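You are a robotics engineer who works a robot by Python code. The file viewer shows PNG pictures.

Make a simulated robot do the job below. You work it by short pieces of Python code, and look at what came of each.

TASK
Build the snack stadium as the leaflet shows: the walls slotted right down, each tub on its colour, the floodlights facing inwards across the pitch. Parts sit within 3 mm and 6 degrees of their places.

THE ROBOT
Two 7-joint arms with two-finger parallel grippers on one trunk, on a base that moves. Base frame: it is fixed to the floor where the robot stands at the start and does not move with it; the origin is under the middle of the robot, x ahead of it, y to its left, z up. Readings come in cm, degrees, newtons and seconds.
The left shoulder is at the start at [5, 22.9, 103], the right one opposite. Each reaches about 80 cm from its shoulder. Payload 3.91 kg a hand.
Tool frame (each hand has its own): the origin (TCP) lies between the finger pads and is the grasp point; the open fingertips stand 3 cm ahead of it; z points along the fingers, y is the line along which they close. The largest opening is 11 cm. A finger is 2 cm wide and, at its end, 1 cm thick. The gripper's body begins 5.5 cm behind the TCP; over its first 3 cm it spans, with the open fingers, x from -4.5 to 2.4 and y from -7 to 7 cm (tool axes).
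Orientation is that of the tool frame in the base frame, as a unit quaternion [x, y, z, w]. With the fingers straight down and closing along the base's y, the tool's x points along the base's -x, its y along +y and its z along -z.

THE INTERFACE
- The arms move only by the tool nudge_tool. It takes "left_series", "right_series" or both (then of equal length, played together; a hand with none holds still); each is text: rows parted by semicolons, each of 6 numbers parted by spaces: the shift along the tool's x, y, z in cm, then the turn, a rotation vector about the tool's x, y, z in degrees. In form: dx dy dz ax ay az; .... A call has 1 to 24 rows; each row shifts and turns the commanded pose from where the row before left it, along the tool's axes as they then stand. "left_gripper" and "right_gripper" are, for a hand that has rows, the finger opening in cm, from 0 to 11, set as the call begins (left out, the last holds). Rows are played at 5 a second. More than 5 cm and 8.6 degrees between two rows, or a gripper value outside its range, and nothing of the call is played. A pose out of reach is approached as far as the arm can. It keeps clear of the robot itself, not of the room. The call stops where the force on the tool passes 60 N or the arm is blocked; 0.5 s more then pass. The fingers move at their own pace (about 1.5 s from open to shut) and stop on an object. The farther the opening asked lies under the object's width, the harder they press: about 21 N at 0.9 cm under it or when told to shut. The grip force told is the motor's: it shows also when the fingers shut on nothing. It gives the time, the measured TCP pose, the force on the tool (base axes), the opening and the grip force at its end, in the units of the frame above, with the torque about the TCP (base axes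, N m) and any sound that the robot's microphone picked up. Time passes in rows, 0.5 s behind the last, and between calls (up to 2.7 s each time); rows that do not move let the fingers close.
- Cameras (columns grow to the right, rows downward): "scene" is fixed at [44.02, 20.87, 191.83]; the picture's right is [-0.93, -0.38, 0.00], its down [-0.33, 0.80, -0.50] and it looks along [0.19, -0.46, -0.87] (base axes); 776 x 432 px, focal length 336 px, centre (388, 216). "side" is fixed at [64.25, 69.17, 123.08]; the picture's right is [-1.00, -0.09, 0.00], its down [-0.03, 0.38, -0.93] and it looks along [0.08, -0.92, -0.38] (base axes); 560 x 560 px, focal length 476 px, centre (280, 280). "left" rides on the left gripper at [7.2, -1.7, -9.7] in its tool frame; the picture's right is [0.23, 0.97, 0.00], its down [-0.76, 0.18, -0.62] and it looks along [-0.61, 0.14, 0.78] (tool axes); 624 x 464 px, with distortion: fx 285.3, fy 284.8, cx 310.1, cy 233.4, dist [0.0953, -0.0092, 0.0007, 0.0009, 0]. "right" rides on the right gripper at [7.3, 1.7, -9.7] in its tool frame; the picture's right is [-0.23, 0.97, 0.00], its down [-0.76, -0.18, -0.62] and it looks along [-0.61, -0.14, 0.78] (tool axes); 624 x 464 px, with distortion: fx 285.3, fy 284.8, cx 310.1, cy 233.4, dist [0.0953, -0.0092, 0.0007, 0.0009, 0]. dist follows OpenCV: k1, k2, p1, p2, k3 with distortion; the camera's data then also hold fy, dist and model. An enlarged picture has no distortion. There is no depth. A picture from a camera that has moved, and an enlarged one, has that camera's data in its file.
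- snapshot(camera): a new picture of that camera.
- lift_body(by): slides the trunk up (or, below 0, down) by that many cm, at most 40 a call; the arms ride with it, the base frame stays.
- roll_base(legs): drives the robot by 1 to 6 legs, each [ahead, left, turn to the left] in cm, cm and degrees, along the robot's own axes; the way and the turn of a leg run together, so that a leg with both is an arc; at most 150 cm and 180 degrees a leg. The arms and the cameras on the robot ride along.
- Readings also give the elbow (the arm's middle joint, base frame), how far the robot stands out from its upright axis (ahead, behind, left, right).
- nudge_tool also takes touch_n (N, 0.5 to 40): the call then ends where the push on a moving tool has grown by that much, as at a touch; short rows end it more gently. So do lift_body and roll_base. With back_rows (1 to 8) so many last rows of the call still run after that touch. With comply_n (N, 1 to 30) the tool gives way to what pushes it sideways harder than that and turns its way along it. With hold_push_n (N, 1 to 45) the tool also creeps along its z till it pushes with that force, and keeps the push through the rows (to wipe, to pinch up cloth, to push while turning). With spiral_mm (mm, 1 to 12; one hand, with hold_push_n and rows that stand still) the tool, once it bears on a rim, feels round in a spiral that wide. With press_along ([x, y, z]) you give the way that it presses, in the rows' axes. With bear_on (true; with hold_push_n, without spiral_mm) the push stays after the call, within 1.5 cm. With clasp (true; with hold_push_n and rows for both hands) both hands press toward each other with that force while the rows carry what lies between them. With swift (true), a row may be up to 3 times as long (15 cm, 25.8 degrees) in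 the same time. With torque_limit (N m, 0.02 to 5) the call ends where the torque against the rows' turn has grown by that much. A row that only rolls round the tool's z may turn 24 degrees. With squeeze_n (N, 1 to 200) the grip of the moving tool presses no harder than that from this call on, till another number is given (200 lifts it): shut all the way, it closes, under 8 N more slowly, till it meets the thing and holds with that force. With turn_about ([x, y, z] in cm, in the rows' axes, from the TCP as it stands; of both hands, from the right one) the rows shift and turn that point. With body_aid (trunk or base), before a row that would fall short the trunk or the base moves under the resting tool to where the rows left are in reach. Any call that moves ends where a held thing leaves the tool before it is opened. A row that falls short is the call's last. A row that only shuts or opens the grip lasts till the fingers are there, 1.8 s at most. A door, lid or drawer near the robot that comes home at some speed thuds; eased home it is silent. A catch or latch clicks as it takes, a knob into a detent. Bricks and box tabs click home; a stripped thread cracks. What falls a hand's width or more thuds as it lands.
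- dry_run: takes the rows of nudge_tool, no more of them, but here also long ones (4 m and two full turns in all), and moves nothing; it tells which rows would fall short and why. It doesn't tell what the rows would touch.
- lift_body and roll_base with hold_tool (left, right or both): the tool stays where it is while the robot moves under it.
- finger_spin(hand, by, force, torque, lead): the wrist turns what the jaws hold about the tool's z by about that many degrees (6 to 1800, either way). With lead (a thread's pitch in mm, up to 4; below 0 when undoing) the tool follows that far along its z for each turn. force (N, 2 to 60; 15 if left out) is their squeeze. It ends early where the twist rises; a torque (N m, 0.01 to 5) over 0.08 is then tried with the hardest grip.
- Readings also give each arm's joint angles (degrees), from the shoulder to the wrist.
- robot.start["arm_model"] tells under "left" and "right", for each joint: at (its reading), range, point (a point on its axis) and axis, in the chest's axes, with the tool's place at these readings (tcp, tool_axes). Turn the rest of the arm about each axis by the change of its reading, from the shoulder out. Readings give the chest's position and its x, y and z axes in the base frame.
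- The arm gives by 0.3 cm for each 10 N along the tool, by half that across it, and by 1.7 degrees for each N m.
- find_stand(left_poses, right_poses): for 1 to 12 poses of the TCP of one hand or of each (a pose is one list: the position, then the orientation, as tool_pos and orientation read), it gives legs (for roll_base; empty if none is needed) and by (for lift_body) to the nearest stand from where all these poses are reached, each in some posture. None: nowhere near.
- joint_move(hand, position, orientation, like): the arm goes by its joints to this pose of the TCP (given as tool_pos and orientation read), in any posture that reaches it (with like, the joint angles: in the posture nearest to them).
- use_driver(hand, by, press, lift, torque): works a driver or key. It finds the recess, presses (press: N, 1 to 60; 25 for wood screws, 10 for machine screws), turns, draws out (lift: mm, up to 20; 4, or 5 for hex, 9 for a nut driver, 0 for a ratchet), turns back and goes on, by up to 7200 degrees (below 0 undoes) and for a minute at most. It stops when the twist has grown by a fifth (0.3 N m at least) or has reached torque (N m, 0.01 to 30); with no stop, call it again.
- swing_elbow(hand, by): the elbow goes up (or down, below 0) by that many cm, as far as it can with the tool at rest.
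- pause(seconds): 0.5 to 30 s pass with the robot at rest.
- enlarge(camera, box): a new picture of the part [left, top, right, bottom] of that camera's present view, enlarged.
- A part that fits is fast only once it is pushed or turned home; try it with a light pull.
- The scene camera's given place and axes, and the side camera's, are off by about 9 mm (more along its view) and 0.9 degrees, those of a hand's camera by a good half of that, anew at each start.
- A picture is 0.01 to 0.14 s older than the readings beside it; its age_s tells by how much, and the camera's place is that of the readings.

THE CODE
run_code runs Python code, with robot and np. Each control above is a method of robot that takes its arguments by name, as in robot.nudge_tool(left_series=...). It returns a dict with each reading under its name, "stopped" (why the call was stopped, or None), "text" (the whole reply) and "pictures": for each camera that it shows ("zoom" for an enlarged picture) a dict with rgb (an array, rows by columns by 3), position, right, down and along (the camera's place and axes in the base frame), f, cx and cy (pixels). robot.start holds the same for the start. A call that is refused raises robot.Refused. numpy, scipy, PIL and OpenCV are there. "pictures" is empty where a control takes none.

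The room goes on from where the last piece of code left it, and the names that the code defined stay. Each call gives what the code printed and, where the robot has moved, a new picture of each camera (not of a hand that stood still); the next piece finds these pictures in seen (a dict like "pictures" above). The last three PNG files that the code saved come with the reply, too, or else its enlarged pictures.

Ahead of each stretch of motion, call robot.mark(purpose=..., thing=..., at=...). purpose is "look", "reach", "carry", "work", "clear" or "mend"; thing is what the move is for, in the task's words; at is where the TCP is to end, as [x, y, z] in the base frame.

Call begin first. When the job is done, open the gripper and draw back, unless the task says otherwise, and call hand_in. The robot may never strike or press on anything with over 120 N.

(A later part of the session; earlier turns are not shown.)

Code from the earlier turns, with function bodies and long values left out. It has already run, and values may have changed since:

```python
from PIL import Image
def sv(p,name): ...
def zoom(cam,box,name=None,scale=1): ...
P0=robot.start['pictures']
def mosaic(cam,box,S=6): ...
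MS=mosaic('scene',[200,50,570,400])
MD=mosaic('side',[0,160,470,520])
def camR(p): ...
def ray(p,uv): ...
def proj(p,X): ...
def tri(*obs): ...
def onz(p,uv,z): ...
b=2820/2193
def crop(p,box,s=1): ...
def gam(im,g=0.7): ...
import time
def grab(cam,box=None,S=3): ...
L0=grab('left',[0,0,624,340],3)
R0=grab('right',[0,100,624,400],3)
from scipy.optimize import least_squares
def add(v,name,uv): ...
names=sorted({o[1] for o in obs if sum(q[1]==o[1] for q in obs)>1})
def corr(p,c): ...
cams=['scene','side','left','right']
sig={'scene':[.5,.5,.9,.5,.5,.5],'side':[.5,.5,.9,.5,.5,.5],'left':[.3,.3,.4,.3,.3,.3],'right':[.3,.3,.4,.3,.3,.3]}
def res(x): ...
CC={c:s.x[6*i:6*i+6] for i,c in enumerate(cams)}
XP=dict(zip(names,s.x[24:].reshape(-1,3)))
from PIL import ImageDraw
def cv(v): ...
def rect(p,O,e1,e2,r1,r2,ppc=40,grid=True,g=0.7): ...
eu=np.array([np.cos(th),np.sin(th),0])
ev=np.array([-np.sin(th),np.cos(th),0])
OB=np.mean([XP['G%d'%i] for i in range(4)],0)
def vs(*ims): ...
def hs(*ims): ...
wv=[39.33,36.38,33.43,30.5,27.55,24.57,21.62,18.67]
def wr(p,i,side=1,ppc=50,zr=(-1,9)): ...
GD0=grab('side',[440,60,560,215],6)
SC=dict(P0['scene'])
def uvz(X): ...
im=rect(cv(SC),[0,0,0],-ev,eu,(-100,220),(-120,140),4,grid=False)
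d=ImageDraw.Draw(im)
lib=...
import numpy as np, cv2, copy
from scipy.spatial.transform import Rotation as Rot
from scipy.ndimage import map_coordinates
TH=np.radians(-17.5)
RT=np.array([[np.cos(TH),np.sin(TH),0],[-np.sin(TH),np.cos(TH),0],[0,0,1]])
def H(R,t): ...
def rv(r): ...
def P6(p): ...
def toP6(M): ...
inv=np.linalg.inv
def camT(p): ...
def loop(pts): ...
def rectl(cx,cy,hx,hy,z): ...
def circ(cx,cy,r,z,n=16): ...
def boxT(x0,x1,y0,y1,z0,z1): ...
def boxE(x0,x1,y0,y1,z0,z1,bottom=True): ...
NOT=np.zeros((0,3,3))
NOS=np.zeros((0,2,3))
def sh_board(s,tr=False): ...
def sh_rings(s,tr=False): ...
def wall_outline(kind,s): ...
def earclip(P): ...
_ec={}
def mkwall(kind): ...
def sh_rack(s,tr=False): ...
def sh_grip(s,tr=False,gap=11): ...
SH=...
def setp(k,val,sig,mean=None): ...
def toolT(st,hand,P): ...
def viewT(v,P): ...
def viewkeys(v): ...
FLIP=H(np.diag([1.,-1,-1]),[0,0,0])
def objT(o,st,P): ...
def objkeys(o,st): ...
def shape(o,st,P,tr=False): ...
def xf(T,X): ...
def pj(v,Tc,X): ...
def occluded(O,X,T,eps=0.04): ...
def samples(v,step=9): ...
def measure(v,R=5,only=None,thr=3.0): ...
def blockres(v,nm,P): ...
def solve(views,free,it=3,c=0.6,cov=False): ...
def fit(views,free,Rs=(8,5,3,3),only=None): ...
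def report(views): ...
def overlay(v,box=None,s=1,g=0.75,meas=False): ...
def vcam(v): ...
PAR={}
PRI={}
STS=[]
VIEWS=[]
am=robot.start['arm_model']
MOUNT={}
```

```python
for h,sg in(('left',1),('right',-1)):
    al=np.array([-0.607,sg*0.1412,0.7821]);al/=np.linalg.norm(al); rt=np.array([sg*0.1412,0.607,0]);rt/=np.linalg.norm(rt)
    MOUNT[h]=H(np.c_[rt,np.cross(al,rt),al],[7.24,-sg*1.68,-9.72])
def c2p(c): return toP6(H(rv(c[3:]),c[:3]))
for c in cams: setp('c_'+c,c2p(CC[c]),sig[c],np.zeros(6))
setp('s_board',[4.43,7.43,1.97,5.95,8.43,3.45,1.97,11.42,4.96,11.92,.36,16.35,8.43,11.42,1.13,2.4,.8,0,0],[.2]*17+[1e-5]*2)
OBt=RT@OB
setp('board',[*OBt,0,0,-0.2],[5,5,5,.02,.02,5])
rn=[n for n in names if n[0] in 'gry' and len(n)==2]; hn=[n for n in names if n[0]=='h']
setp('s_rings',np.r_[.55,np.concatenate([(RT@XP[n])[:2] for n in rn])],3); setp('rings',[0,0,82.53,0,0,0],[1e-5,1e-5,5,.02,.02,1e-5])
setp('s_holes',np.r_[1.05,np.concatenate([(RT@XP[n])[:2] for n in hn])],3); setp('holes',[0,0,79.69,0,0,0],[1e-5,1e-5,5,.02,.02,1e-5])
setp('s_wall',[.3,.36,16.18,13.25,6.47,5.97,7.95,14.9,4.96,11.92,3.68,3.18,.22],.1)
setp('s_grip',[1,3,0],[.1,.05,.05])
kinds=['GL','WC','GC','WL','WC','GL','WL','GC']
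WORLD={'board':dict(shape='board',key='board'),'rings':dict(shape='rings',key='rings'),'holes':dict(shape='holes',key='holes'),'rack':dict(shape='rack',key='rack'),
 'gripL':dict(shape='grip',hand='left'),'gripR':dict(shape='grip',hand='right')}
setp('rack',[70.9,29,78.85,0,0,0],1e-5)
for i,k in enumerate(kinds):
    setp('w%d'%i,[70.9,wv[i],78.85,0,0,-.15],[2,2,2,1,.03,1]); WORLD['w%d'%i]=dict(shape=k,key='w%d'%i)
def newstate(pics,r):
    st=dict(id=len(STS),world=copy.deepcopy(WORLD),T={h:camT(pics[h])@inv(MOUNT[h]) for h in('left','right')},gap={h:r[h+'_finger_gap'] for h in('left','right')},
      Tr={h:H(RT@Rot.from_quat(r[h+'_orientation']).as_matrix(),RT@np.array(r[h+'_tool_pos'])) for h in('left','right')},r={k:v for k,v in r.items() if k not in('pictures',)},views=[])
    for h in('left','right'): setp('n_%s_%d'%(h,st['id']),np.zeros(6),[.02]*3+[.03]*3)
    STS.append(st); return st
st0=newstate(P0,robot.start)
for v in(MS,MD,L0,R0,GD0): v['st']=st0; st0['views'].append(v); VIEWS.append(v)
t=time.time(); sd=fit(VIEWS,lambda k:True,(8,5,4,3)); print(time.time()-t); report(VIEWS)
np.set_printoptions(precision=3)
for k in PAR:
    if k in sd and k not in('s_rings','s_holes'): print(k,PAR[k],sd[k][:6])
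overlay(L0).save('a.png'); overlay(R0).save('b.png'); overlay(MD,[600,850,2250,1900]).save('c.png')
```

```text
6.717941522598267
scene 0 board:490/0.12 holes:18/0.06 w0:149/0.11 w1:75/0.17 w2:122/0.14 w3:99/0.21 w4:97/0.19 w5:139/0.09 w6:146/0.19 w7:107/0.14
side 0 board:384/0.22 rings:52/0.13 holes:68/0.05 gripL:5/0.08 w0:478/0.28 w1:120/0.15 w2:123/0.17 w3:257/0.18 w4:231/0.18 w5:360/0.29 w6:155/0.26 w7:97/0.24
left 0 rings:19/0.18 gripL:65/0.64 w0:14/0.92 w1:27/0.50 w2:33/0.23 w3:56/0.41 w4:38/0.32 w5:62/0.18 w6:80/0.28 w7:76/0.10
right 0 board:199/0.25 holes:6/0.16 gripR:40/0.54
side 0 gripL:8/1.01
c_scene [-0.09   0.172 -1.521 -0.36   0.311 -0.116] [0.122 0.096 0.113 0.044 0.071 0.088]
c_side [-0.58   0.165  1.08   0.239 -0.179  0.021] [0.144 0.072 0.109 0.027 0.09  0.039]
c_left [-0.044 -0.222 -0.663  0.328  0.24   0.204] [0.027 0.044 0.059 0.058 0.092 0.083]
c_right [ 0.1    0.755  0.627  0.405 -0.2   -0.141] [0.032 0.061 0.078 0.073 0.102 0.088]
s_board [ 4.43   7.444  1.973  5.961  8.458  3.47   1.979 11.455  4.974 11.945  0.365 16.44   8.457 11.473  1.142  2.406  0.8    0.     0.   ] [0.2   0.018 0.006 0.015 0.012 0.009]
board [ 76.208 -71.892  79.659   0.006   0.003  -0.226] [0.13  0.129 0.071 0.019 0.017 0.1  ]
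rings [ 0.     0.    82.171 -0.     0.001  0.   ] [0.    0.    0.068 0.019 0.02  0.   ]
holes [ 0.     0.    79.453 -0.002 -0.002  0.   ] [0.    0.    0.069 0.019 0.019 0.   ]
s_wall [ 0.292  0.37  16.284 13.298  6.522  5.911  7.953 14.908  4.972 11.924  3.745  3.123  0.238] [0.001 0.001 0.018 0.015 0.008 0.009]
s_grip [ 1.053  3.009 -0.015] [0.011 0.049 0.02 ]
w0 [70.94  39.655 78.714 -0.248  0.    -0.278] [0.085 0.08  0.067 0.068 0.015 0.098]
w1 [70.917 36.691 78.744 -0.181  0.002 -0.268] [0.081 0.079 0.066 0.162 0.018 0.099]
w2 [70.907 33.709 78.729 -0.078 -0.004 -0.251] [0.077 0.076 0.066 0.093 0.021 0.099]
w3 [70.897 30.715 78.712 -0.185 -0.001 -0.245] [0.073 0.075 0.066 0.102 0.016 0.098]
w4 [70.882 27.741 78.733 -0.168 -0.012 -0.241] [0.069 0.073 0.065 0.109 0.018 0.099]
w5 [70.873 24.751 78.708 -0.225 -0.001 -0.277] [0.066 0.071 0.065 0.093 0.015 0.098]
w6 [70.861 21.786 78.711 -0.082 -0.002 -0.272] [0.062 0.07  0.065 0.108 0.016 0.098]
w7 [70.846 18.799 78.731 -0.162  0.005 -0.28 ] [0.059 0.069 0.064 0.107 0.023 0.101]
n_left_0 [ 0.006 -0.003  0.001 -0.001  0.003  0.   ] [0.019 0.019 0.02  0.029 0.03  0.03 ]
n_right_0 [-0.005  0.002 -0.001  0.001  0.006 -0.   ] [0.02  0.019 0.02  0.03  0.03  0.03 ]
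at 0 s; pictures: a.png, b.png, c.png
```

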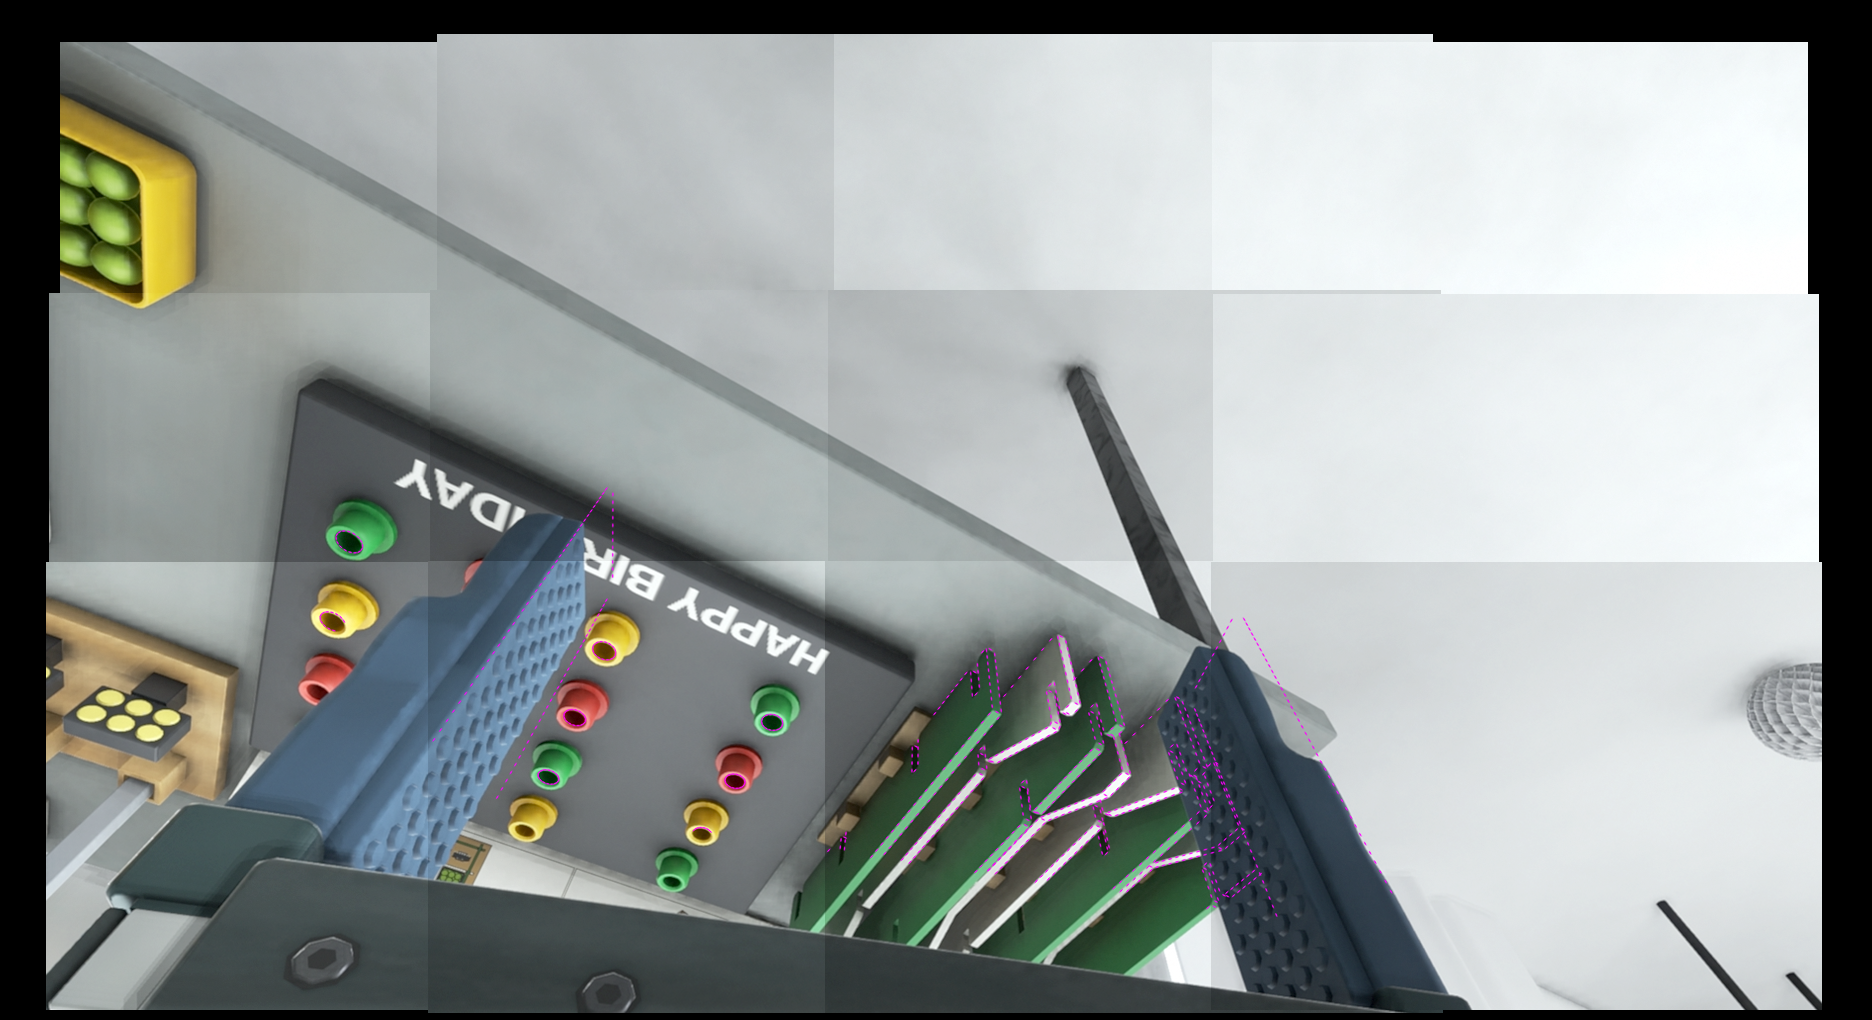

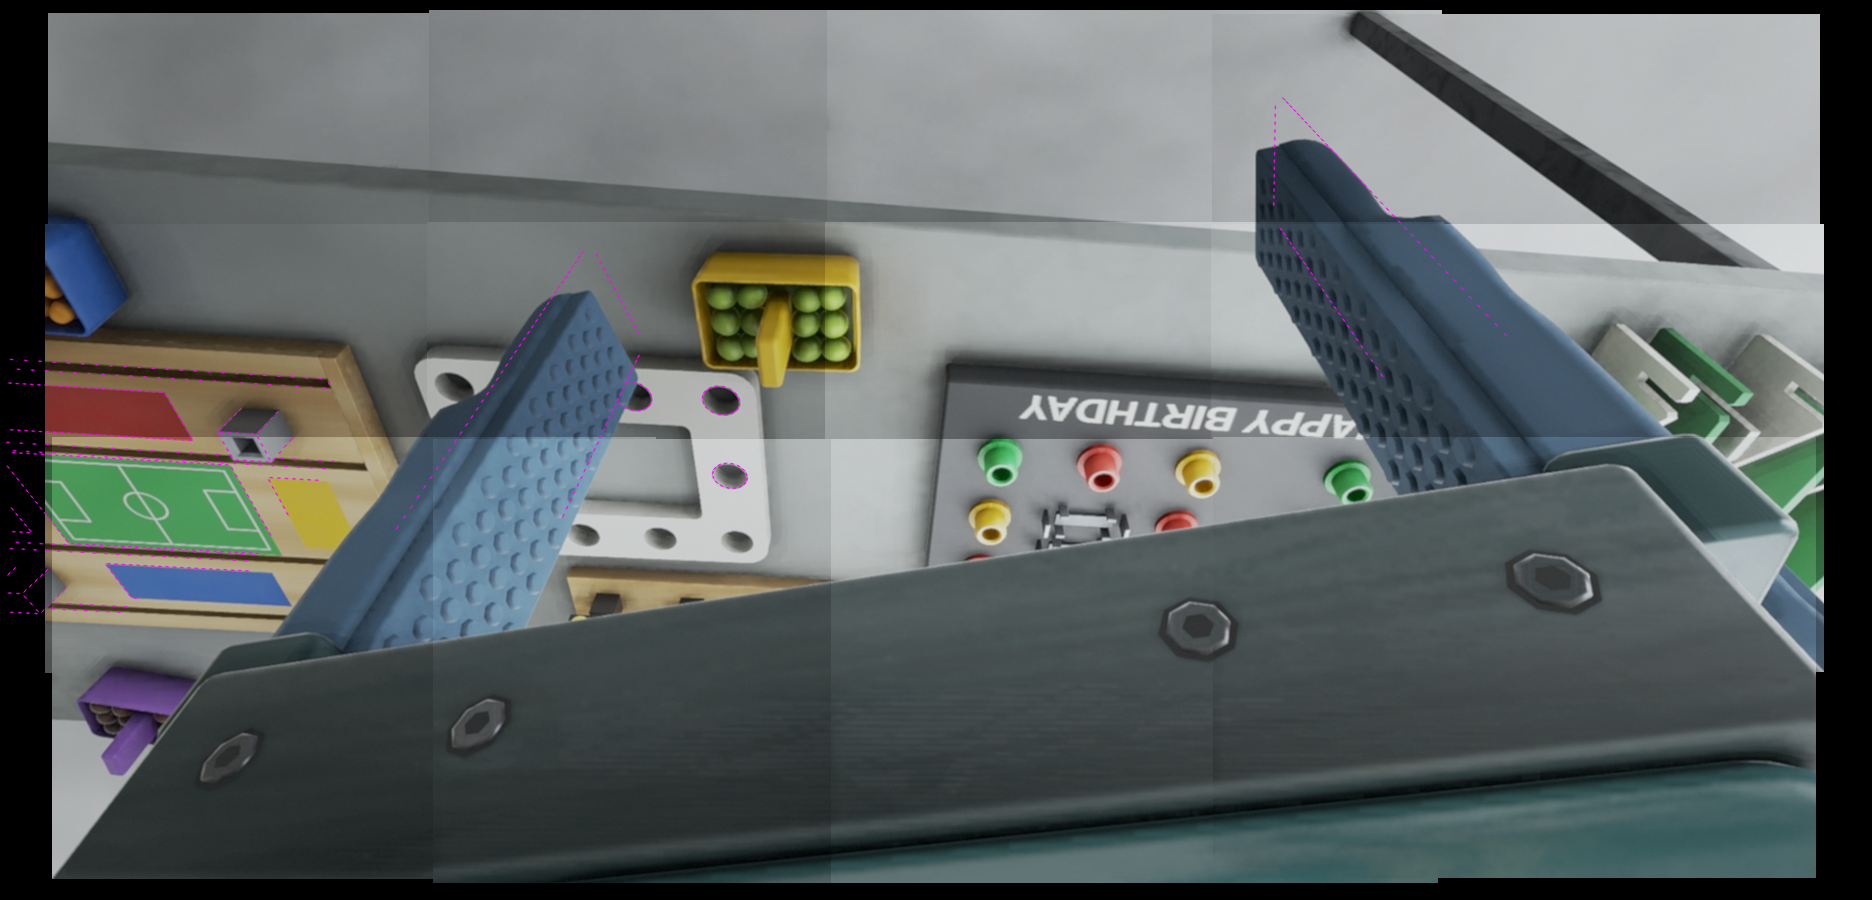

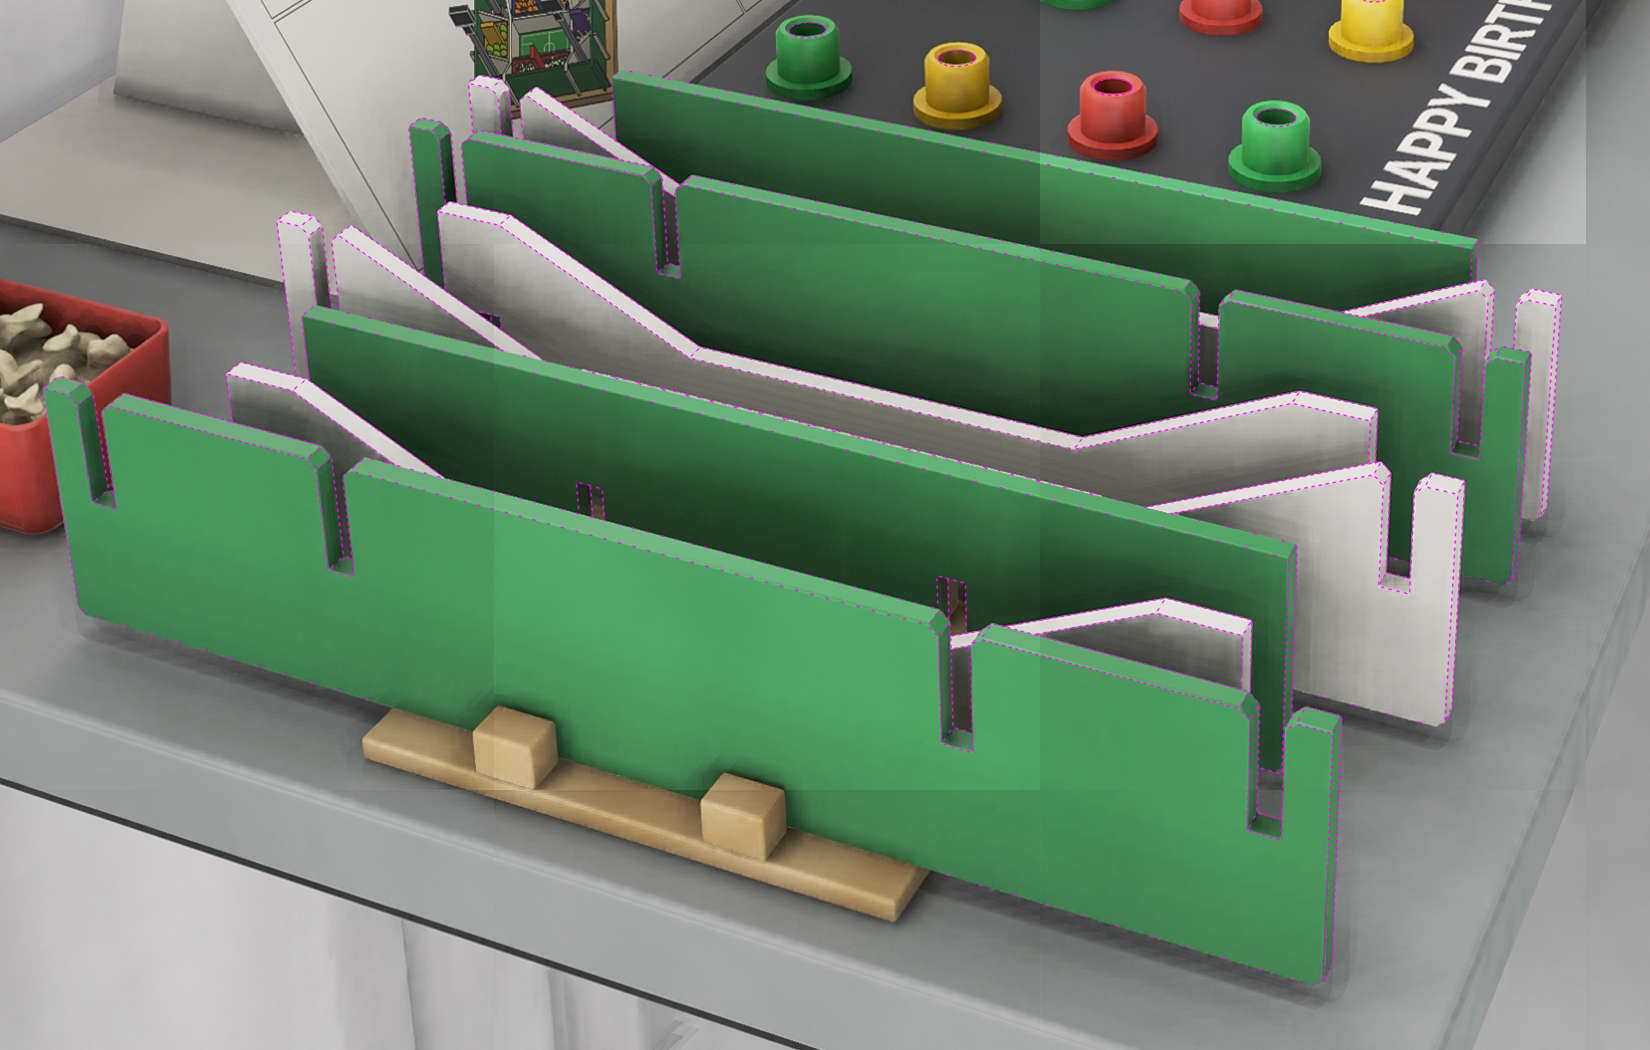

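```python
lib=lib.replace("            q=allp[js]-p[i];","            if nm in('rings','holes'): break\n            q=allp[js]-p[i];")
open('lib.py','w').write(lib); exec(lib)
tips={'left':(L0,[((1,-5.5,3),(583,520)),((-1,-5.5,3),(585,619)),((1,5.5,3),(1197,646)),((-1,5.5,3),(1157,713))]),
 'right':(R0,[((1,-5.5,3),(590,290)),((-1,-5.5,3),(638,379)),((1,5.5,3),(1256,149)),((-1,5.5,3),(1256,261))])}
for h,(v,l) in tips.items():
    c0=PAR['c_'+h].copy()
    def f(x):
        Tc=MOUNT[h]@P6(x); return np.r_[(pj(v,Tc,np.array([q[0] for q in l],float))-np.array([q[1] for q in l])).ravel(),(x[3:]-c0[3:])/.1]
    s=least_squares(f,c0); print(h,s.x,s.fun[:8]); tips[h]=(v,l,s.x)
PRI['s_board'][0][[8,9,12,13]]=[5,12,8.5,11.5]; PRI['s_board'][1][[8,9,12,13]]=.01
PRI['s_wall'][0][6:10]=[8,15,5,12]; PRI['s_wall'][1][6:10]=.01
for v in VIEWS: v['skip']=('gripL','gripR')
for v in VIEWS: measure(v,4)
for h in tips: PRI['c_'+h][0][:3]=tips[h][2][:3]; PRI['c_'+h][1][:3]=.05
solve(VIEWS,lambda k:True,8,c=2)
for h in tips: PRI['c_'+h][0][:3]=0; PRI['c_'+h][1][:3]=.4; print(PAR['c_'+h])
for v in VIEWS: v['skip']=()
sd=fit(VIEWS,lambda k:True,(8,6,4,3,3)); report(VIEWS)
def show(sd,keys=None):
    for k in sd:
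        if k not in('s_rings','s_holes') and (keys is None or keys(k)): print(k,PAR[k],'sd',sd[k][:6] if len(sd[k])<=6 else '')
show(sd)
vs(overlay(L0,[200,450,1500,1000]),overlay(R0,[200,100,1500,680])).save('a.png'); overlay(GD0,[50,380,650,900],2).save('b.png')
```

```text
left [ 0.564 -0.749 -1.076  0.233  0.247  0.333] [ 0.482 -0.504  0.647 -0.683  0.059 -6.133 -1.354  7.956]
right [ 0.263  0.069  0.26   0.383 -0.182 -0.184] [-1.008 -1.308  1.701  1.67  -0.11  -1.151 -0.429  1.03 ]
[ 0.516 -0.756 -1.035  0.366  0.285  0.191]
[ 0.287  0.077  0.214  0.456 -0.24  -0.205]
scene 0 board:490/0.11 rings:224/0.33 holes:160/0.07 w0:150/0.13 w1:77/0.17 w2:122/0.14 w3:99/0.22 w4:99/0.18 w5:140/0.09 w6:146/0.18 w7:108/0.13
side 0 board:380/0.20 rings:224/0.38 holes:160/0.07 gripL:21/0.28 w0:479/0.28 w1:120/0.13 w2:124/0.16 w3:255/0.19 w4:230/0.17 w5:360/0.32 w6:157/0.27 w7:97/0.22
left 0 rings:153/0.26 gripL:109/0.44 w0:21/0.32 w1:23/0.22 w2:46/0.24 w3:53/0.43 w4:42/0.33 w5:69/0.20 w6:93/0.28 w7:99/0.09
right 0 board:273/0.20 rings:40/0.30 holes:93/0.21 gripR:123/0.40 w3:40/0.19 w5:29/0.14 w6:27/0.28
side 0 gripL:85/0.25 gripR:26/0.04
c_scene [ 0.656  0.634 -2.409 -0.394  0.167 -0.218] sd [0.073 0.072 0.063 0.031 0.039 0.052]
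c_side [ 0.254  0.365  0.06   0.223 -0.324 -0.03 ] sd [0.087 0.058 0.057 0.016 0.051 0.024]
c_left [ 0.512 -0.725 -1.257  0.331  0.414  0.116] sd [0.018 0.037 0.043 0.039 0.055 0.05 ]
c_right [ 0.254  0.16   0.019  0.469 -0.141 -0.298] sd [0.015 0.037 0.046 0.041 0.049 0.05 ]
s_board [ 4.43   7.47   1.981  5.974  8.496  3.487  1.981 11.489  4.999 11.999  0.366 16.493  8.497 11.505  1.148  2.416  0.8    0.     0.   ] sd 
board [ 75.633 -71.898  79.612  -0.002   0.003  -0.099] sd [0.066 0.056 0.059 0.016 0.016 0.058]
rings [ 0.     0.    82.14   0.009  0.008  0.   ] sd [0.    0.    0.058 0.015 0.015 0.   ]
holes [ 0.     0.    79.402 -0.004  0.001  0.   ] sd [0.    0.    0.059 0.016 0.016 0.   ]
s_wall [ 0.294  0.372 16.379 13.375  6.554  5.933  7.999 14.995  5.003 11.996  3.765  3.131  0.238] sd 
s_grip [0.984 3.009 0.081] sd [0.007 0.049 0.009]
w0 [70.077 40.106 78.647 -0.182 -0.005 -0.117] sd [0.052 0.044 0.057 0.059 0.014 0.056]
w1 [70.059 37.127 78.688 -0.142  0.001 -0.116] sd [0.049 0.045 0.057 0.156 0.018 0.059]
w2 [70.059 34.13  78.67  -0.    -0.008 -0.099] sd [0.047 0.043 0.057 0.081 0.021 0.058]
w3 [70.055 31.12  78.646 -0.108 -0.006 -0.087] sd [0.044 0.042 0.056 0.092 0.015 0.057]
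w4 [70.047 28.129 78.675 -0.101 -0.013 -0.088] sd [0.042 0.042 0.056 0.1   0.017 0.059]
w5 [70.045 25.129 78.641 -0.092  0.001 -0.127] sd [0.039 0.041 0.056 0.082 0.014 0.057]
w6 [70.042 22.143 78.643  0.022 -0.007 -0.116] sd [0.037 0.04  0.056 0.095 0.015 0.057]
w7 [70.033 19.144 78.672 -0.039  0.002 -0.114] sd [0.034 0.04  0.056 0.093 0.022 0.061]
n_left_0 [-0.004 -0.012  0.004 -0.006  0.004  0.004] sd [0.018 0.018 0.018 0.029 0.03  0.029]
n_right_0 [ 0.001  0.009 -0.004  0.003  0.005 -0.004] sd [0.018 0.018 0.019 0.029 0.03  0.029]
at 0 s; pictures: a.png, b.png
```

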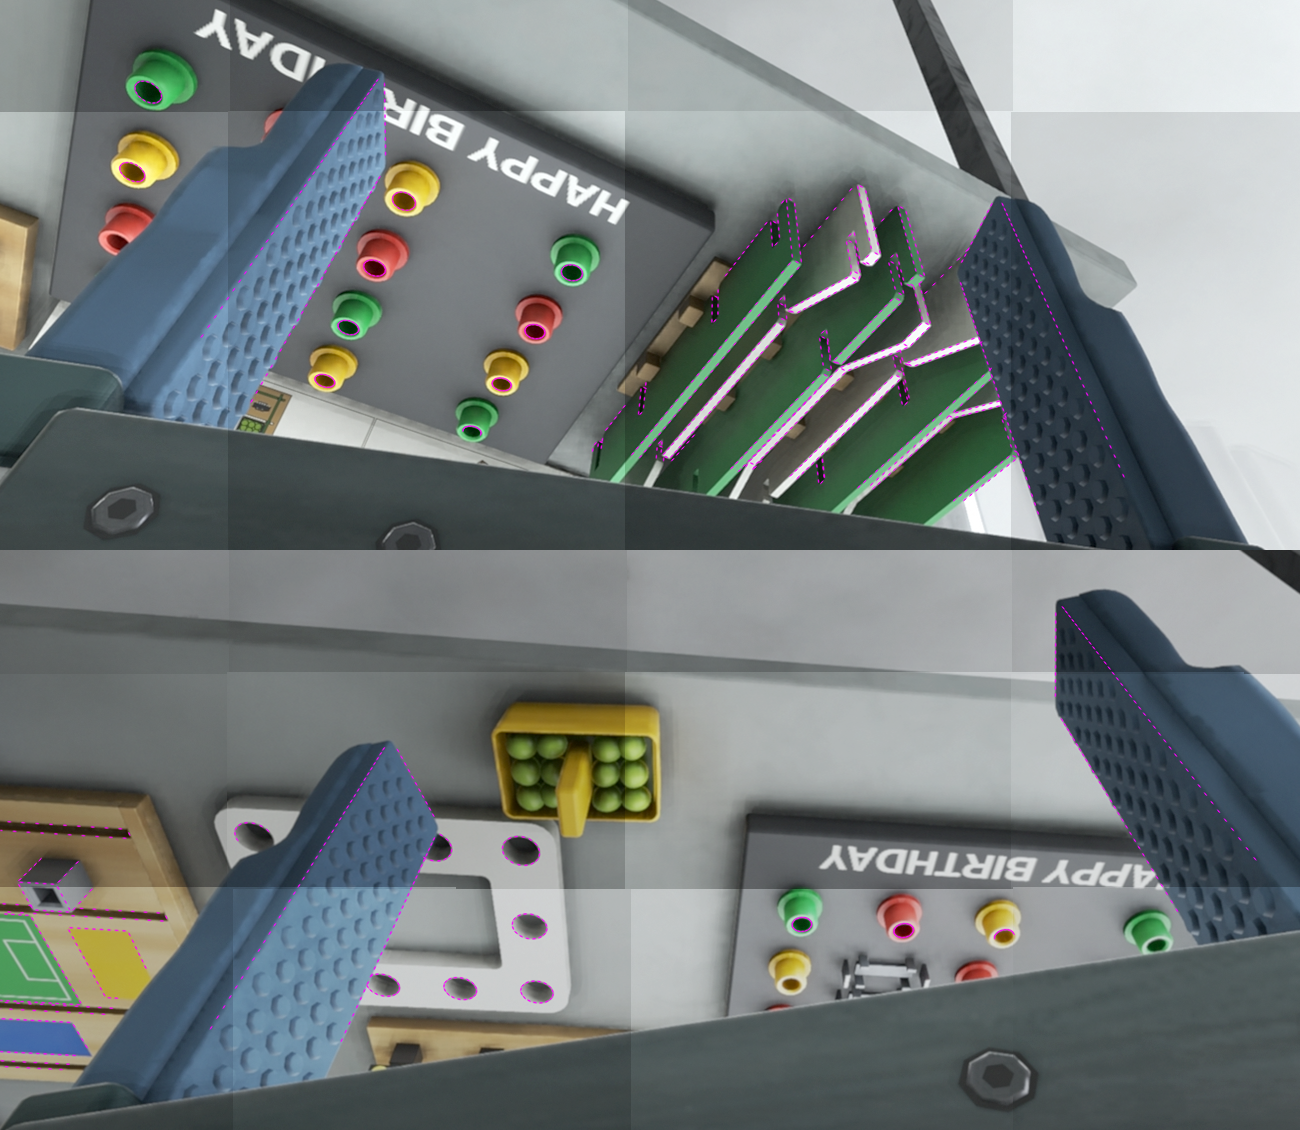

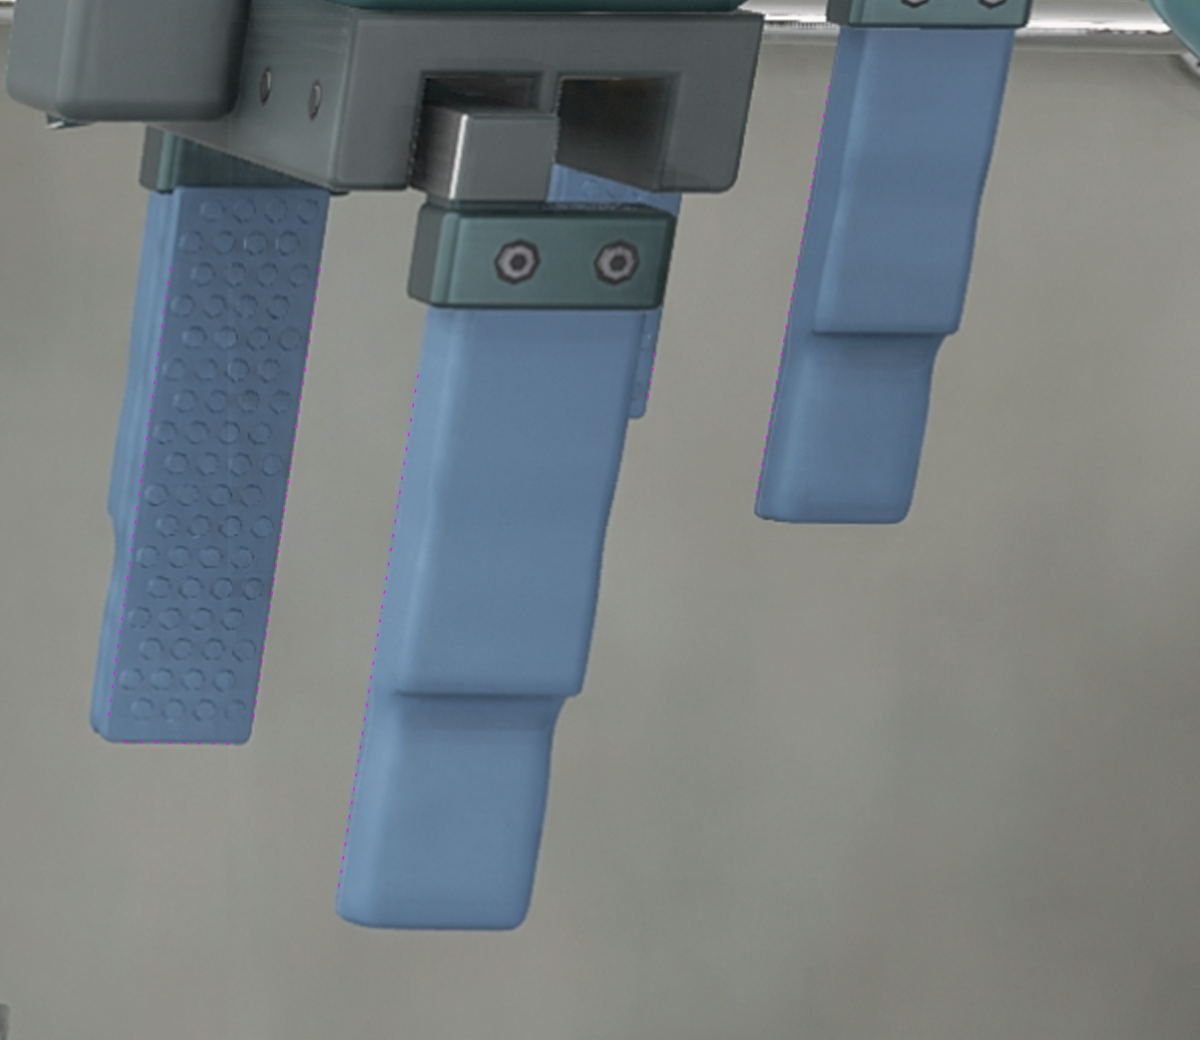

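```python
lib2=r'''
def fk(h,q,jac=False):
    m=am[h]; T=np.eye(4); ax=[];pt=[]
    for i in range(7):
        a=np.array(m['axis'][i],float);a/=np.linalg.norm(a);p=np.array(m['point'][i],float)
        ax.append(T[:3,:3]@a);pt.append(T[:3,:3]@p+T[:3,3])
        R=rv(a*(q[i]-m['at'][i])); T=T@H(R,p-R@p)
    T=T@H(Rot.from_matrix(np.array(m['tool_axes']).T).as_matrix(),m['tcp'])
    if not jac: return T
    return T,np.array([np.r_[np.cross(a,T[:3,3]-p),a*20] for a,p in zip(ax,pt)]).T,pt
def ik(h,Tg,q0,n=60,center=0.02):
    q=np.array(q0,float); rg=np.array(am[h]['range']); mid=rg.mean(1); hw=(rg[:,1]-rg[:,0])/2
    for i in range(n):
        T,J,pt=fk(h,q,True); e=np.r_[Tg[:3,3]-T[:3,3],20*Rot.from_matrix(Tg[:3,:3]@T[:3,:3].T).as_rotvec()]
        Ji=J.T@inv(J@J.T+1.0*np.eye(6)); x=(q-mid)/hw
        dq=Ji@e+(np.eye(7)-np.linalg.pinv(J)@J)@(-center*x**5*10*(i<n-8))
        dq*=min(1,.3/max(np.abs(dq).max(),1e-9)); q=np.clip(q+np.degrees(dq),rg[:,0],rg[:,1])
    return q,np.linalg.norm(e),np.min(np.minimum(q-rg[:,0],rg[:,1]-q)),pt[3]
def down(u,v,z,psi=0): return H(rv([0,0,psi])@np.diag([-1.,1,-1]),[u,v,z])
def chest(u,v,hd,z): return H(rv([0,0,hd]),[u,v,z])
def simpath(h,C,poses,q0,verbose=True):
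    q=np.array(q0,float); T=C@fk(h,q)
    for G in poses:
        d=Rot.from_matrix(T[:3,:3].T@G[:3,:3]).as_rotvec(); worst=0
        for s in np.linspace(0,1,8)[1:]:
            Tg=H(T[:3,:3]@Rot.from_rotvec(d*s).as_matrix(),T[:3,3]*(1-s)+G[:3,3]*s); q,e,mg,el=ik(h,inv(C)@Tg,q,16); worst=max(worst,e)
        T=G
        if verbose: print(h,G[:3,3].round(0),'psi',round(psi_of(G)),'q',q.round(0),'err %.2f/%.2f margin %.0f'%(e,worst,mg),'elbow',xf(C,el).round(0))
    return q
def psi_of(T): return np.degrees(np.arctan2(-T[1,0],-T[0,0]))
'''
open('lib2.py','w').write(lib2); exec(lib2)
for zc in(103,116):
  print('chest',zc)
  C=chest(28,16,0,zc); Cb=chest(28,-62,0,zc)
  q=simpath('left',C,[down(70,31,94),down(70,31,83.4),down(70,31,96),down(66,50,98)],am['left']['at'])
  for ps in(90,-90): simpath('left',Cb,[down(70.6,-72,92,ps),down(70.6,-72,84,ps),down(63.6,-72,86,ps)],q)
  q=simpath('right',C,[down(70,22,94),down(70,22,83.4),down(70,22,96),down(66,5,98)],am['right']['at'])
  for ps in(90,-90): simpath('right',Cb,[down(80.6,-72,92,ps),down(80.6,-72,84,ps),down(87.6,-72,86,ps)],q)
```

```text
chest 103
left [70. 31. 94.] psi 0 q [111.  41. -98. 108. 107. -91.  66.] err 0.00/0.00 margin 24 elbow [ 56.  58. 112.]
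left [70. 31. 83.] psi 0 q [ 96.  42. -98. 111.  92. -85.  69.] err 0.00/0.00 margin 30 elbow [ 57.  58. 105.]
left [70. 31. 96.] psi 0 q [112.  40. -95. 107. 109. -94.  66.] err 0.00/0.00 margin 21 elbow [ 56.  58. 112.]
left [66. 50. 98.] psi 0 q [ 118.   72.  -96.  112.  106. -106.   42.] err 0.00/0.00 margin 9 elbow [ 43.  68. 108.]
left [ 71. -72.  92.] psi 90 q [ 112.   -4. -103.   76.  115.  -82.  166.] err 0.00/0.00 margin 6 elbow [ 62. -43. 114.]
left [ 71. -72.  84.] psi 90 q [ 102.   -4. -104.   78.  105.  -78.  169.] err 0.00/0.00 margin 3 elbow [ 63. -43. 109.]
left [ 64. -72.  86.] psi 90 q [ 124.   -9. -118.   93.  127.  -60.  172.] err 0.41/0.77 margin 0 elbow [ 59. -46. 119.]
left [ 71. -72.  92.] psi -90 q [104.  -3. -93.  76. 105. -90. -11.] err 0.00/0.00 margin 20 elbow [ 63. -43. 111.]
left [ 71. -72.  84.] psi -90 q [ 94.  -3. -95.  78.  95. -85.  -9.] err 0.00/0.00 margin 20 elbow [ 64. -43. 105.]
left [ 64. -72.  86.] psi -90 q [ 99.  -2. -95.  93.  98. -85.   4.] err 0.00/0.00 margin 21 elbow [ 64. -42. 108.]
right [70. 22. 94.] psi 0 q [-66. 147.  81.  94. -67.  82. -97.] err 19.01/19.01 margin 0 elbow [ 58. -22. 114.]
right [70. 22. 83.] psi 0 q [-66. 147.  71.  99. -75.  69. -94.] err 21.20/21.20 margin 0 elbow [ 58. -22. 113.]
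right [70. 22. 96.] psi 0 q [-65. 147.  81.  93. -65.  84. -98.] err 18.99/20.62 margin 0 elbow [ 58. -22. 114.]
right [66.  5. 98.] psi 0 q [ -47.  147.   66.  111.  -56.   80. -112.] err 0.35/16.02 margin 0 elbow [ 53. -22. 121.]
right [ 81. -72.  92.] psi 90 q [ -66.  147.   83.   80.  -73.   89. -172.] err 20.79/20.79 margin 0 elbow [  58. -100.  114.]
right [ 81. -72.  84.] psi 90 q [ -66.  147.   73.   84.  -73.   77. -172.] err 21.93/21.93 margin 0 elbow [  58. -100.  113.]
right [ 88. -72.  86.] psi 90 q [ -66.  147.   80.   64.  -70.   84. -172.] err 30.87/30.87 margin 0 elbow [  58. -100.  114.]
right [ 81. -72.  92.] psi -90 q [-66. 147.  70.  80. -68.  83. -37.] err 8.75/8.75 margin 0 elbow [  58. -100.  113.]
right [ 81. -72.  84.] psi -90 q [-66. 147.  61.  83. -68.  71. -36.] err 10.66/10.66 margin 0 elbow [  58. -100.  113.]
right [ 88. -72.  86.] psi -90 q [-66. 147.  61.  65. -64.  75. -47.] err 17.47/17.47 margin 0 elbow [  58. -100.  113.]
chest 116
left [70. 31. 94.] psi 0 q [  94.   42. -100.  111.   90.  -82.   69.] err 0.00/0.00 margin 33 elbow [ 57.  58. 117.]
left [70. 31. 83.] psi 0 q [ 74.  40. -95. 105.  74. -79.  67.] err 0.00/0.00 margin 36 elbow [ 57.  57. 109.]
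left [70. 31. 96.] psi 0 q [ 91.  42. -93. 111.  90. -87.  69.] err 0.00/0.00 margin 28 elbow [ 57.  58. 116.]
left [66. 50. 98.] psi 0 q [ 91.  76. -90. 118.  91. -91.  42.] err 0.00/0.00 margin 24 elbow [ 42.  69. 116.]
left [ 71. -72.  92.] psi 90 q [ 86.  -3. -95.  77.  88. -85. 171.] err 0.00/0.00 margin 1 elbow [ 64. -43. 114.]
left [ 71. -72.  84.] psi 90 q [ 66.  -4. -83.  72.  64. -91. 165.] err 0.00/0.00 margin 7 elbow [ 61. -43. 104.]
left [ 64. -72.  86.] psi 90 q [  51.   -5.  -70.   89.   49. -108.  170.] err 0.00/0.00 margin 2 elbow [ 57. -44.  97.]
left [ 71. -72.  92.] psi -90 q [ 87.  -3. -96.  77.  89. -84.  -9.] err 0.00/0.00 margin 20 elbow [ 64. -43. 114.]
left [ 71. -72.  84.] psi -90 q [ 75.  -4. -96.  72.  77. -81. -12.] err 0.00/0.00 margin 19 elbow [ 63. -43. 108.]
left [ 64. -72.  86.] psi -90 q [ 77.  -2. -97.  89.  77. -83.   3.] err 0.00/0.00 margin 21 elbow [ 63. -42. 109.]
right [70. 22. 94.] psi 0 q [-66. 147.  68. 100. -77.  66. -93.] err 22.11/22.11 margin 0 elbow [ 58. -22. 126.]
right [70. 22. 83.] psi 0 q [-66. 147.  58. 101. -86.  54. -87.] err 27.90/27.90 margin 0 elbow [ 58. -22. 126.]
right [70. 22. 96.] psi 0 q [-66. 147.  70.  99. -75.  69. -94.] err 21.34/26.73 margin 0 elbow [ 58. -22. 126.]
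right [66.  5. 98.] psi 0 q [ -61.  147.   59.  117.  -74.   67. -104.] err 1.02/18.33 margin 0 elbow [ 57. -22. 128.]
right [ 81. -72.  92.] psi 90 q [ -66.  147.   67.   84.  -73.   69. -172.] err 23.62/23.62 margin 0 elbow [  58. -100.  126.]
right [ 81. -72.  84.] psi 90 q [ -66.  147.   60.   85.  -73.   58. -172.] err 27.80/27.80 margin 0 elbow [  58. -100.  126.]
right [ 88. -72.  86.] psi 90 q [ -66.  147.   70.   69.  -68.   67. -172.] err 35.80/35.80 margin 0 elbow [  58. -100.  126.]
right [ 81. -72.  92.] psi -90 q [-66. 147.  55.  84. -69.  63. -36.] err 13.05/13.05 margin 0 elbow [  58. -100.  126.]
right [ 81. -72.  84.] psi -90 q [-66. 147.  47.  84. -70.  52. -35.] err 18.48/18.48 margin 0 elbow [  58. -101.  126.]
right [ 88. -72.  86.] psi -90 q [-66. 147.  49.  69. -61.  57. -47.] err 23.53/23.53 margin 0 elbow [  58. -101.  126.]
at 0 s; pictures: none, as the robot has not moved
```

```python
lib3=r'''
def rowtxt(rows): return '; '.join(' '.join('%.4f'%x for x in r) for r in rows)
def rel(A,B):
    D=inv(A)@B; return np.r_[D[:3,3],np.degrees(Rot.from_matrix(D[:3,:3]).as_rotvec())]
def tobase(T): return list(np.round(RT.T@T[:3,3],2)),list(np.round(Rot.from_matrix(RT.T@T[:3,:3]).as_quat(),5))
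def chestT(r): return H(RT@np.array(r['chest axes']).T,RT@np.array(r['chest position']))
'''
exec(lib3)
C0=chestT(robot.start)
def dry(h,poses,C,cur=None,Cc=None):
    st=STS[-1]; Cc=chestT(st['r']); A=st['T'][h]; rows=[]
    for G in poses:
        B=Cc@inv(C)@G; rows.append(rel(A,B)); A=B
    print(robot.dry_run(**{h+'_series':rowtxt(rows)})['text'])
dry('right',[down(70,22,96),down(70,22,83.4)],chest(28,16,0,108))
dry('right',[down(80.6,-72,96,-90),down(87.6,-72,84,-90)],chest(28,-62,0,108))
dry('left',[down(70,31,96),down(70,31,83.4)],chest(28,16,0,108))
for zc in(103,112):
  C=chest(28,16,0,zc); Cb=chest(28,-62,0,zc)
  q=simpath('right',C,[down(70,22,94),down(70,22,83.4),down(70,22,96),down(66,5,98)],[90,40,95,110,-90,85,-66])
  for ps in(90,-90): simpath('right',Cb,[down(80.6,-72,92,ps),down(80.6,-72,84,ps),down(87.6,-72,86,ps)],q)
```

```text
right hand would fall short: row 1, 2 (row 1: the arm would meet the other arm; short by 25.2 cm and 0.0 degrees; another posture of the arm reaches the last pose; with body_aid the robot looks for a place from which the rows are in reach)
right hand would fall short: row 1, 2 (row 1: the arm would meet the other arm; short by 16.3 cm and 39.0 degrees; another posture of the arm reaches the last pose; with body_aid the robot looks for a place from which the rows are in reach)
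every row is in reach
right [70. 22. 94.] psi 0 q [ 170.  -23.  147.  121.   64.   66. -172.] err 40.99/40.99 margin 0 elbow [ 40.   4. 131.]
right [70. 22. 83.] psi 0 q [ 157.  -23.  147.  130.   81.   52. -172.] err 47.57/47.57 margin 0 elbow [ 46.   4. 129.]
right [70. 22. 96.] psi 0 q [ 170.  -23.  147.  118.   62.   70. -172.] err 39.43/46.64 margin 0 elbow [ 40.   4. 131.]
right [66.  5. 98.] psi 0 q [ 170.  -23.  147.  123.   40.   63. -172.] err 27.33/37.46 margin 0 elbow [ 40.   4. 131.]
right [ 81. -72.  92.] psi 90 q [ 170.   -2.  147.  128.  -15.   51. -172.] err 59.66/59.66 margin 0 elbow [ 40. -85. 133.]
right [ 81. -72.  84.] psi 90 q [ 167.   -3.  147.  135.  -24.   36. -172.] err 58.73/59.39 margin 0 elbow [ 42. -84. 133.]
right [ 88. -72.  86.] psi 90 q [ 165.   -4.  147.  124.  -24.   42. -172.] err 62.13/62.13 margin 0 elbow [ 43. -84. 132.]
right [ 81. -72.  92.] psi -90 q [ 137.  -23.  147.   84.   47.   68. -105.] err 14.90/14.90 margin 0 elbow [ 54. -74. 123.]
right [ 81. -72.  84.] psi -90 q [ 129.  -23.  147.   88.   51.   58. -108.] err 16.58/16.58 margin 0 elbow [ 57. -74. 120.]
right [ 88. -72.  86.] psi -90 q [116. -23. 147.  56.  43.  71. -96.] err 6.57/15.50 margin 0 elbow [ 60. -74. 114.]
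right [70. 22. 94.] psi 0 q [ 164.  -23.  147.  134.   81.   52. -172.] err 48.77/48.77 margin 0 elbow [ 42.   4. 139.]
right [70. 22. 83.] psi 0 q [ 135.  -23.  147.  126.   97.   47. -172.] err 50.21/50.21 margin 0 elbow [ 55.   4. 131.]
right [70. 22. 96.] psi 0 q [ 164.  -23.  147.  128.   74.   55. -172.] err 45.54/50.15 margin 0 elbow [ 43.   4. 139.]
right [66.  5. 98.] psi 0 q [ 170.  -23.  147.  137.   45.   40. -172.] err 34.12/43.82 margin 0 elbow [ 40.   4. 140.]
right [ 81. -72.  92.] psi 90 q [ 166.   -4.  147.  136.  -24.   35. -172.] err 58.83/58.83 margin 0 elbow [ 42. -84. 142.]
right [ 81. -72.  84.] psi 90 q [ 158.  -12.  147.  137.  -35.   21. -172.] err 57.22/58.41 margin 0 elbow [ 46. -80. 140.]
right [ 88. -72.  86.] psi 90 q [ 157.   -9.  147.  126.  -33.   30. -172.] err 61.18/61.18 margin 0 elbow [ 47. -81. 140.]
right [ 81. -72.  92.] psi -90 q [ 128.  -23.  147.   88.   52.   57. -108.] err 16.71/16.71 margin 0 elbow [ 57. -74. 128.]
right [ 81. -72.  84.] psi -90 q [ 117.  -23.  147.   85.   55.   49. -109.] err 16.88/17.01 margin 0 elbow [ 60. -74. 124.]
right [ 88. -72.  86.] psi -90 q [105. -23. 147.  54.  44.  62. -96.] err 5.78/15.67 margin 0 elbow [ 61. -74. 118.]
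at 0 s; pictures: scene, side
```

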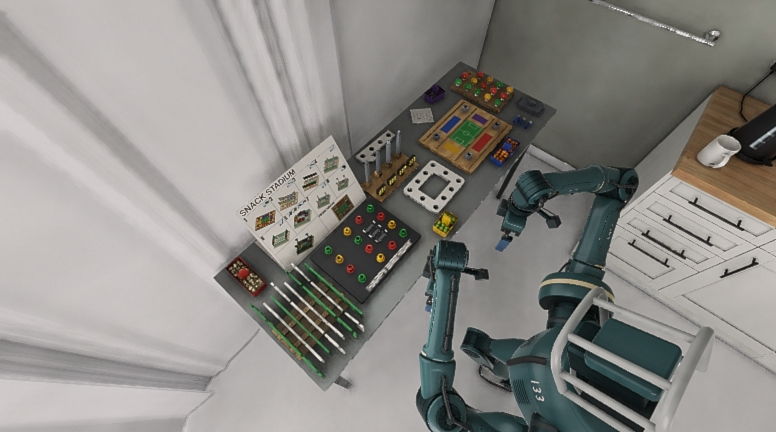

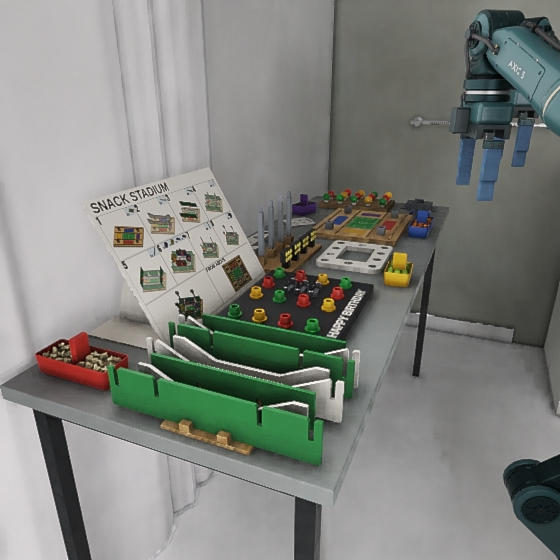

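```python
rng=np.random.default_rng(0)
def allik(h,G,n=30):
    rg=np.array(am[h]['range']); out=[]
    for i in range(n):
        q,e,mg,el=ik(h,G,rng.uniform(rg[:,0],rg[:,1]),80)
        if e<.05 and not any(np.abs(q-o[0]).max()<15 for o in out): out.append((q,mg,el))
    return sorted(out,key=lambda o:-o[1])
C=chest(28,16,0,110); Cb=chest(28,-62,0,110)
for o in allik('right',inv(C)@down(70,22,94)): print(o[0].round(0),round(o[1]),xf(C,o[2]).round(0))
q0=allik('right',inv(C)@down(70,22,94))[0][0]
q=simpath('right',C,[down(70,22,94),down(70,22,83.4),down(70,22,96),down(66,5,98)],q0)
for ps in(90,-90): simpath('right',Cb,[down(80.6,-72,92,ps),down(80.6,-72,84,ps),down(87.6,-72,86,ps)],q)
```

```text
[102.   4. -99.  87. -77.  83. -99.] 27 [ 63.  -7. 116.]
[ 97.   5. -92.  87.  97. -89.  82.] 26 [ 64.  -7. 114.]
right [70. 22. 94.] psi 0 q [ 99.   4. -95.  87.  99. -86.  82.] err 0.00/0.00 margin 27 elbow [ 64.  -7. 115.]
right [70. 22. 83.] psi 0 q [ 85.   4. -98.  85.  86. -82.  82.] err 0.00/0.00 margin 27 elbow [ 64.  -7. 107.]
right [70. 22. 96.] psi 0 q [101.   5. -94.  86. 101. -88.  81.] err 0.00/0.00 margin 27 elbow [ 64.  -7. 116.]
right [66.  5. 98.] psi 0 q [107.  37. -96. 116. 104. -88.  78.] err 0.00/0.00 margin 27 elbow [ 58. -24. 118.]
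right [ 81. -72.  92.] psi 90 q [ 95.  24. -95.  80.  95. -87. -34.] err 0.00/0.00 margin 28 elbow [ 62. -96. 112.]
right [ 81. -72.  84.] psi 90 q [ 84.  23. -94.  78.  86. -83. -35.] err 0.00/0.00 margin 32 elbow [ 62. -95. 107.]
right [ 88. -72.  86.] psi 90 q [ 84.  13. -89.  53.  86. -86. -50.] err 0.00/0.00 margin 29 elbow [ 64. -90. 107.]
right [ 81. -72.  92.] psi -90 q [ 97.  24. -98.  80.  97. -85. 145.] err 0.00/0.00 margin 27 elbow [ 62. -96. 113.]
right [ 81. -72.  84.] psi -90 q [ 84.  23. -93.  78.  86. -83. 145.] err 0.00/0.00 margin 27 elbow [ 62. -95. 107.]
right [ 88. -72.  86.] psi -90 q [ 84.  13. -88.  53.  85. -87. 130.] err 0.00/0.00 margin 28 elbow [ 63. -90. 107.]
at 0 s; pictures: none, as the robot has not moved
```

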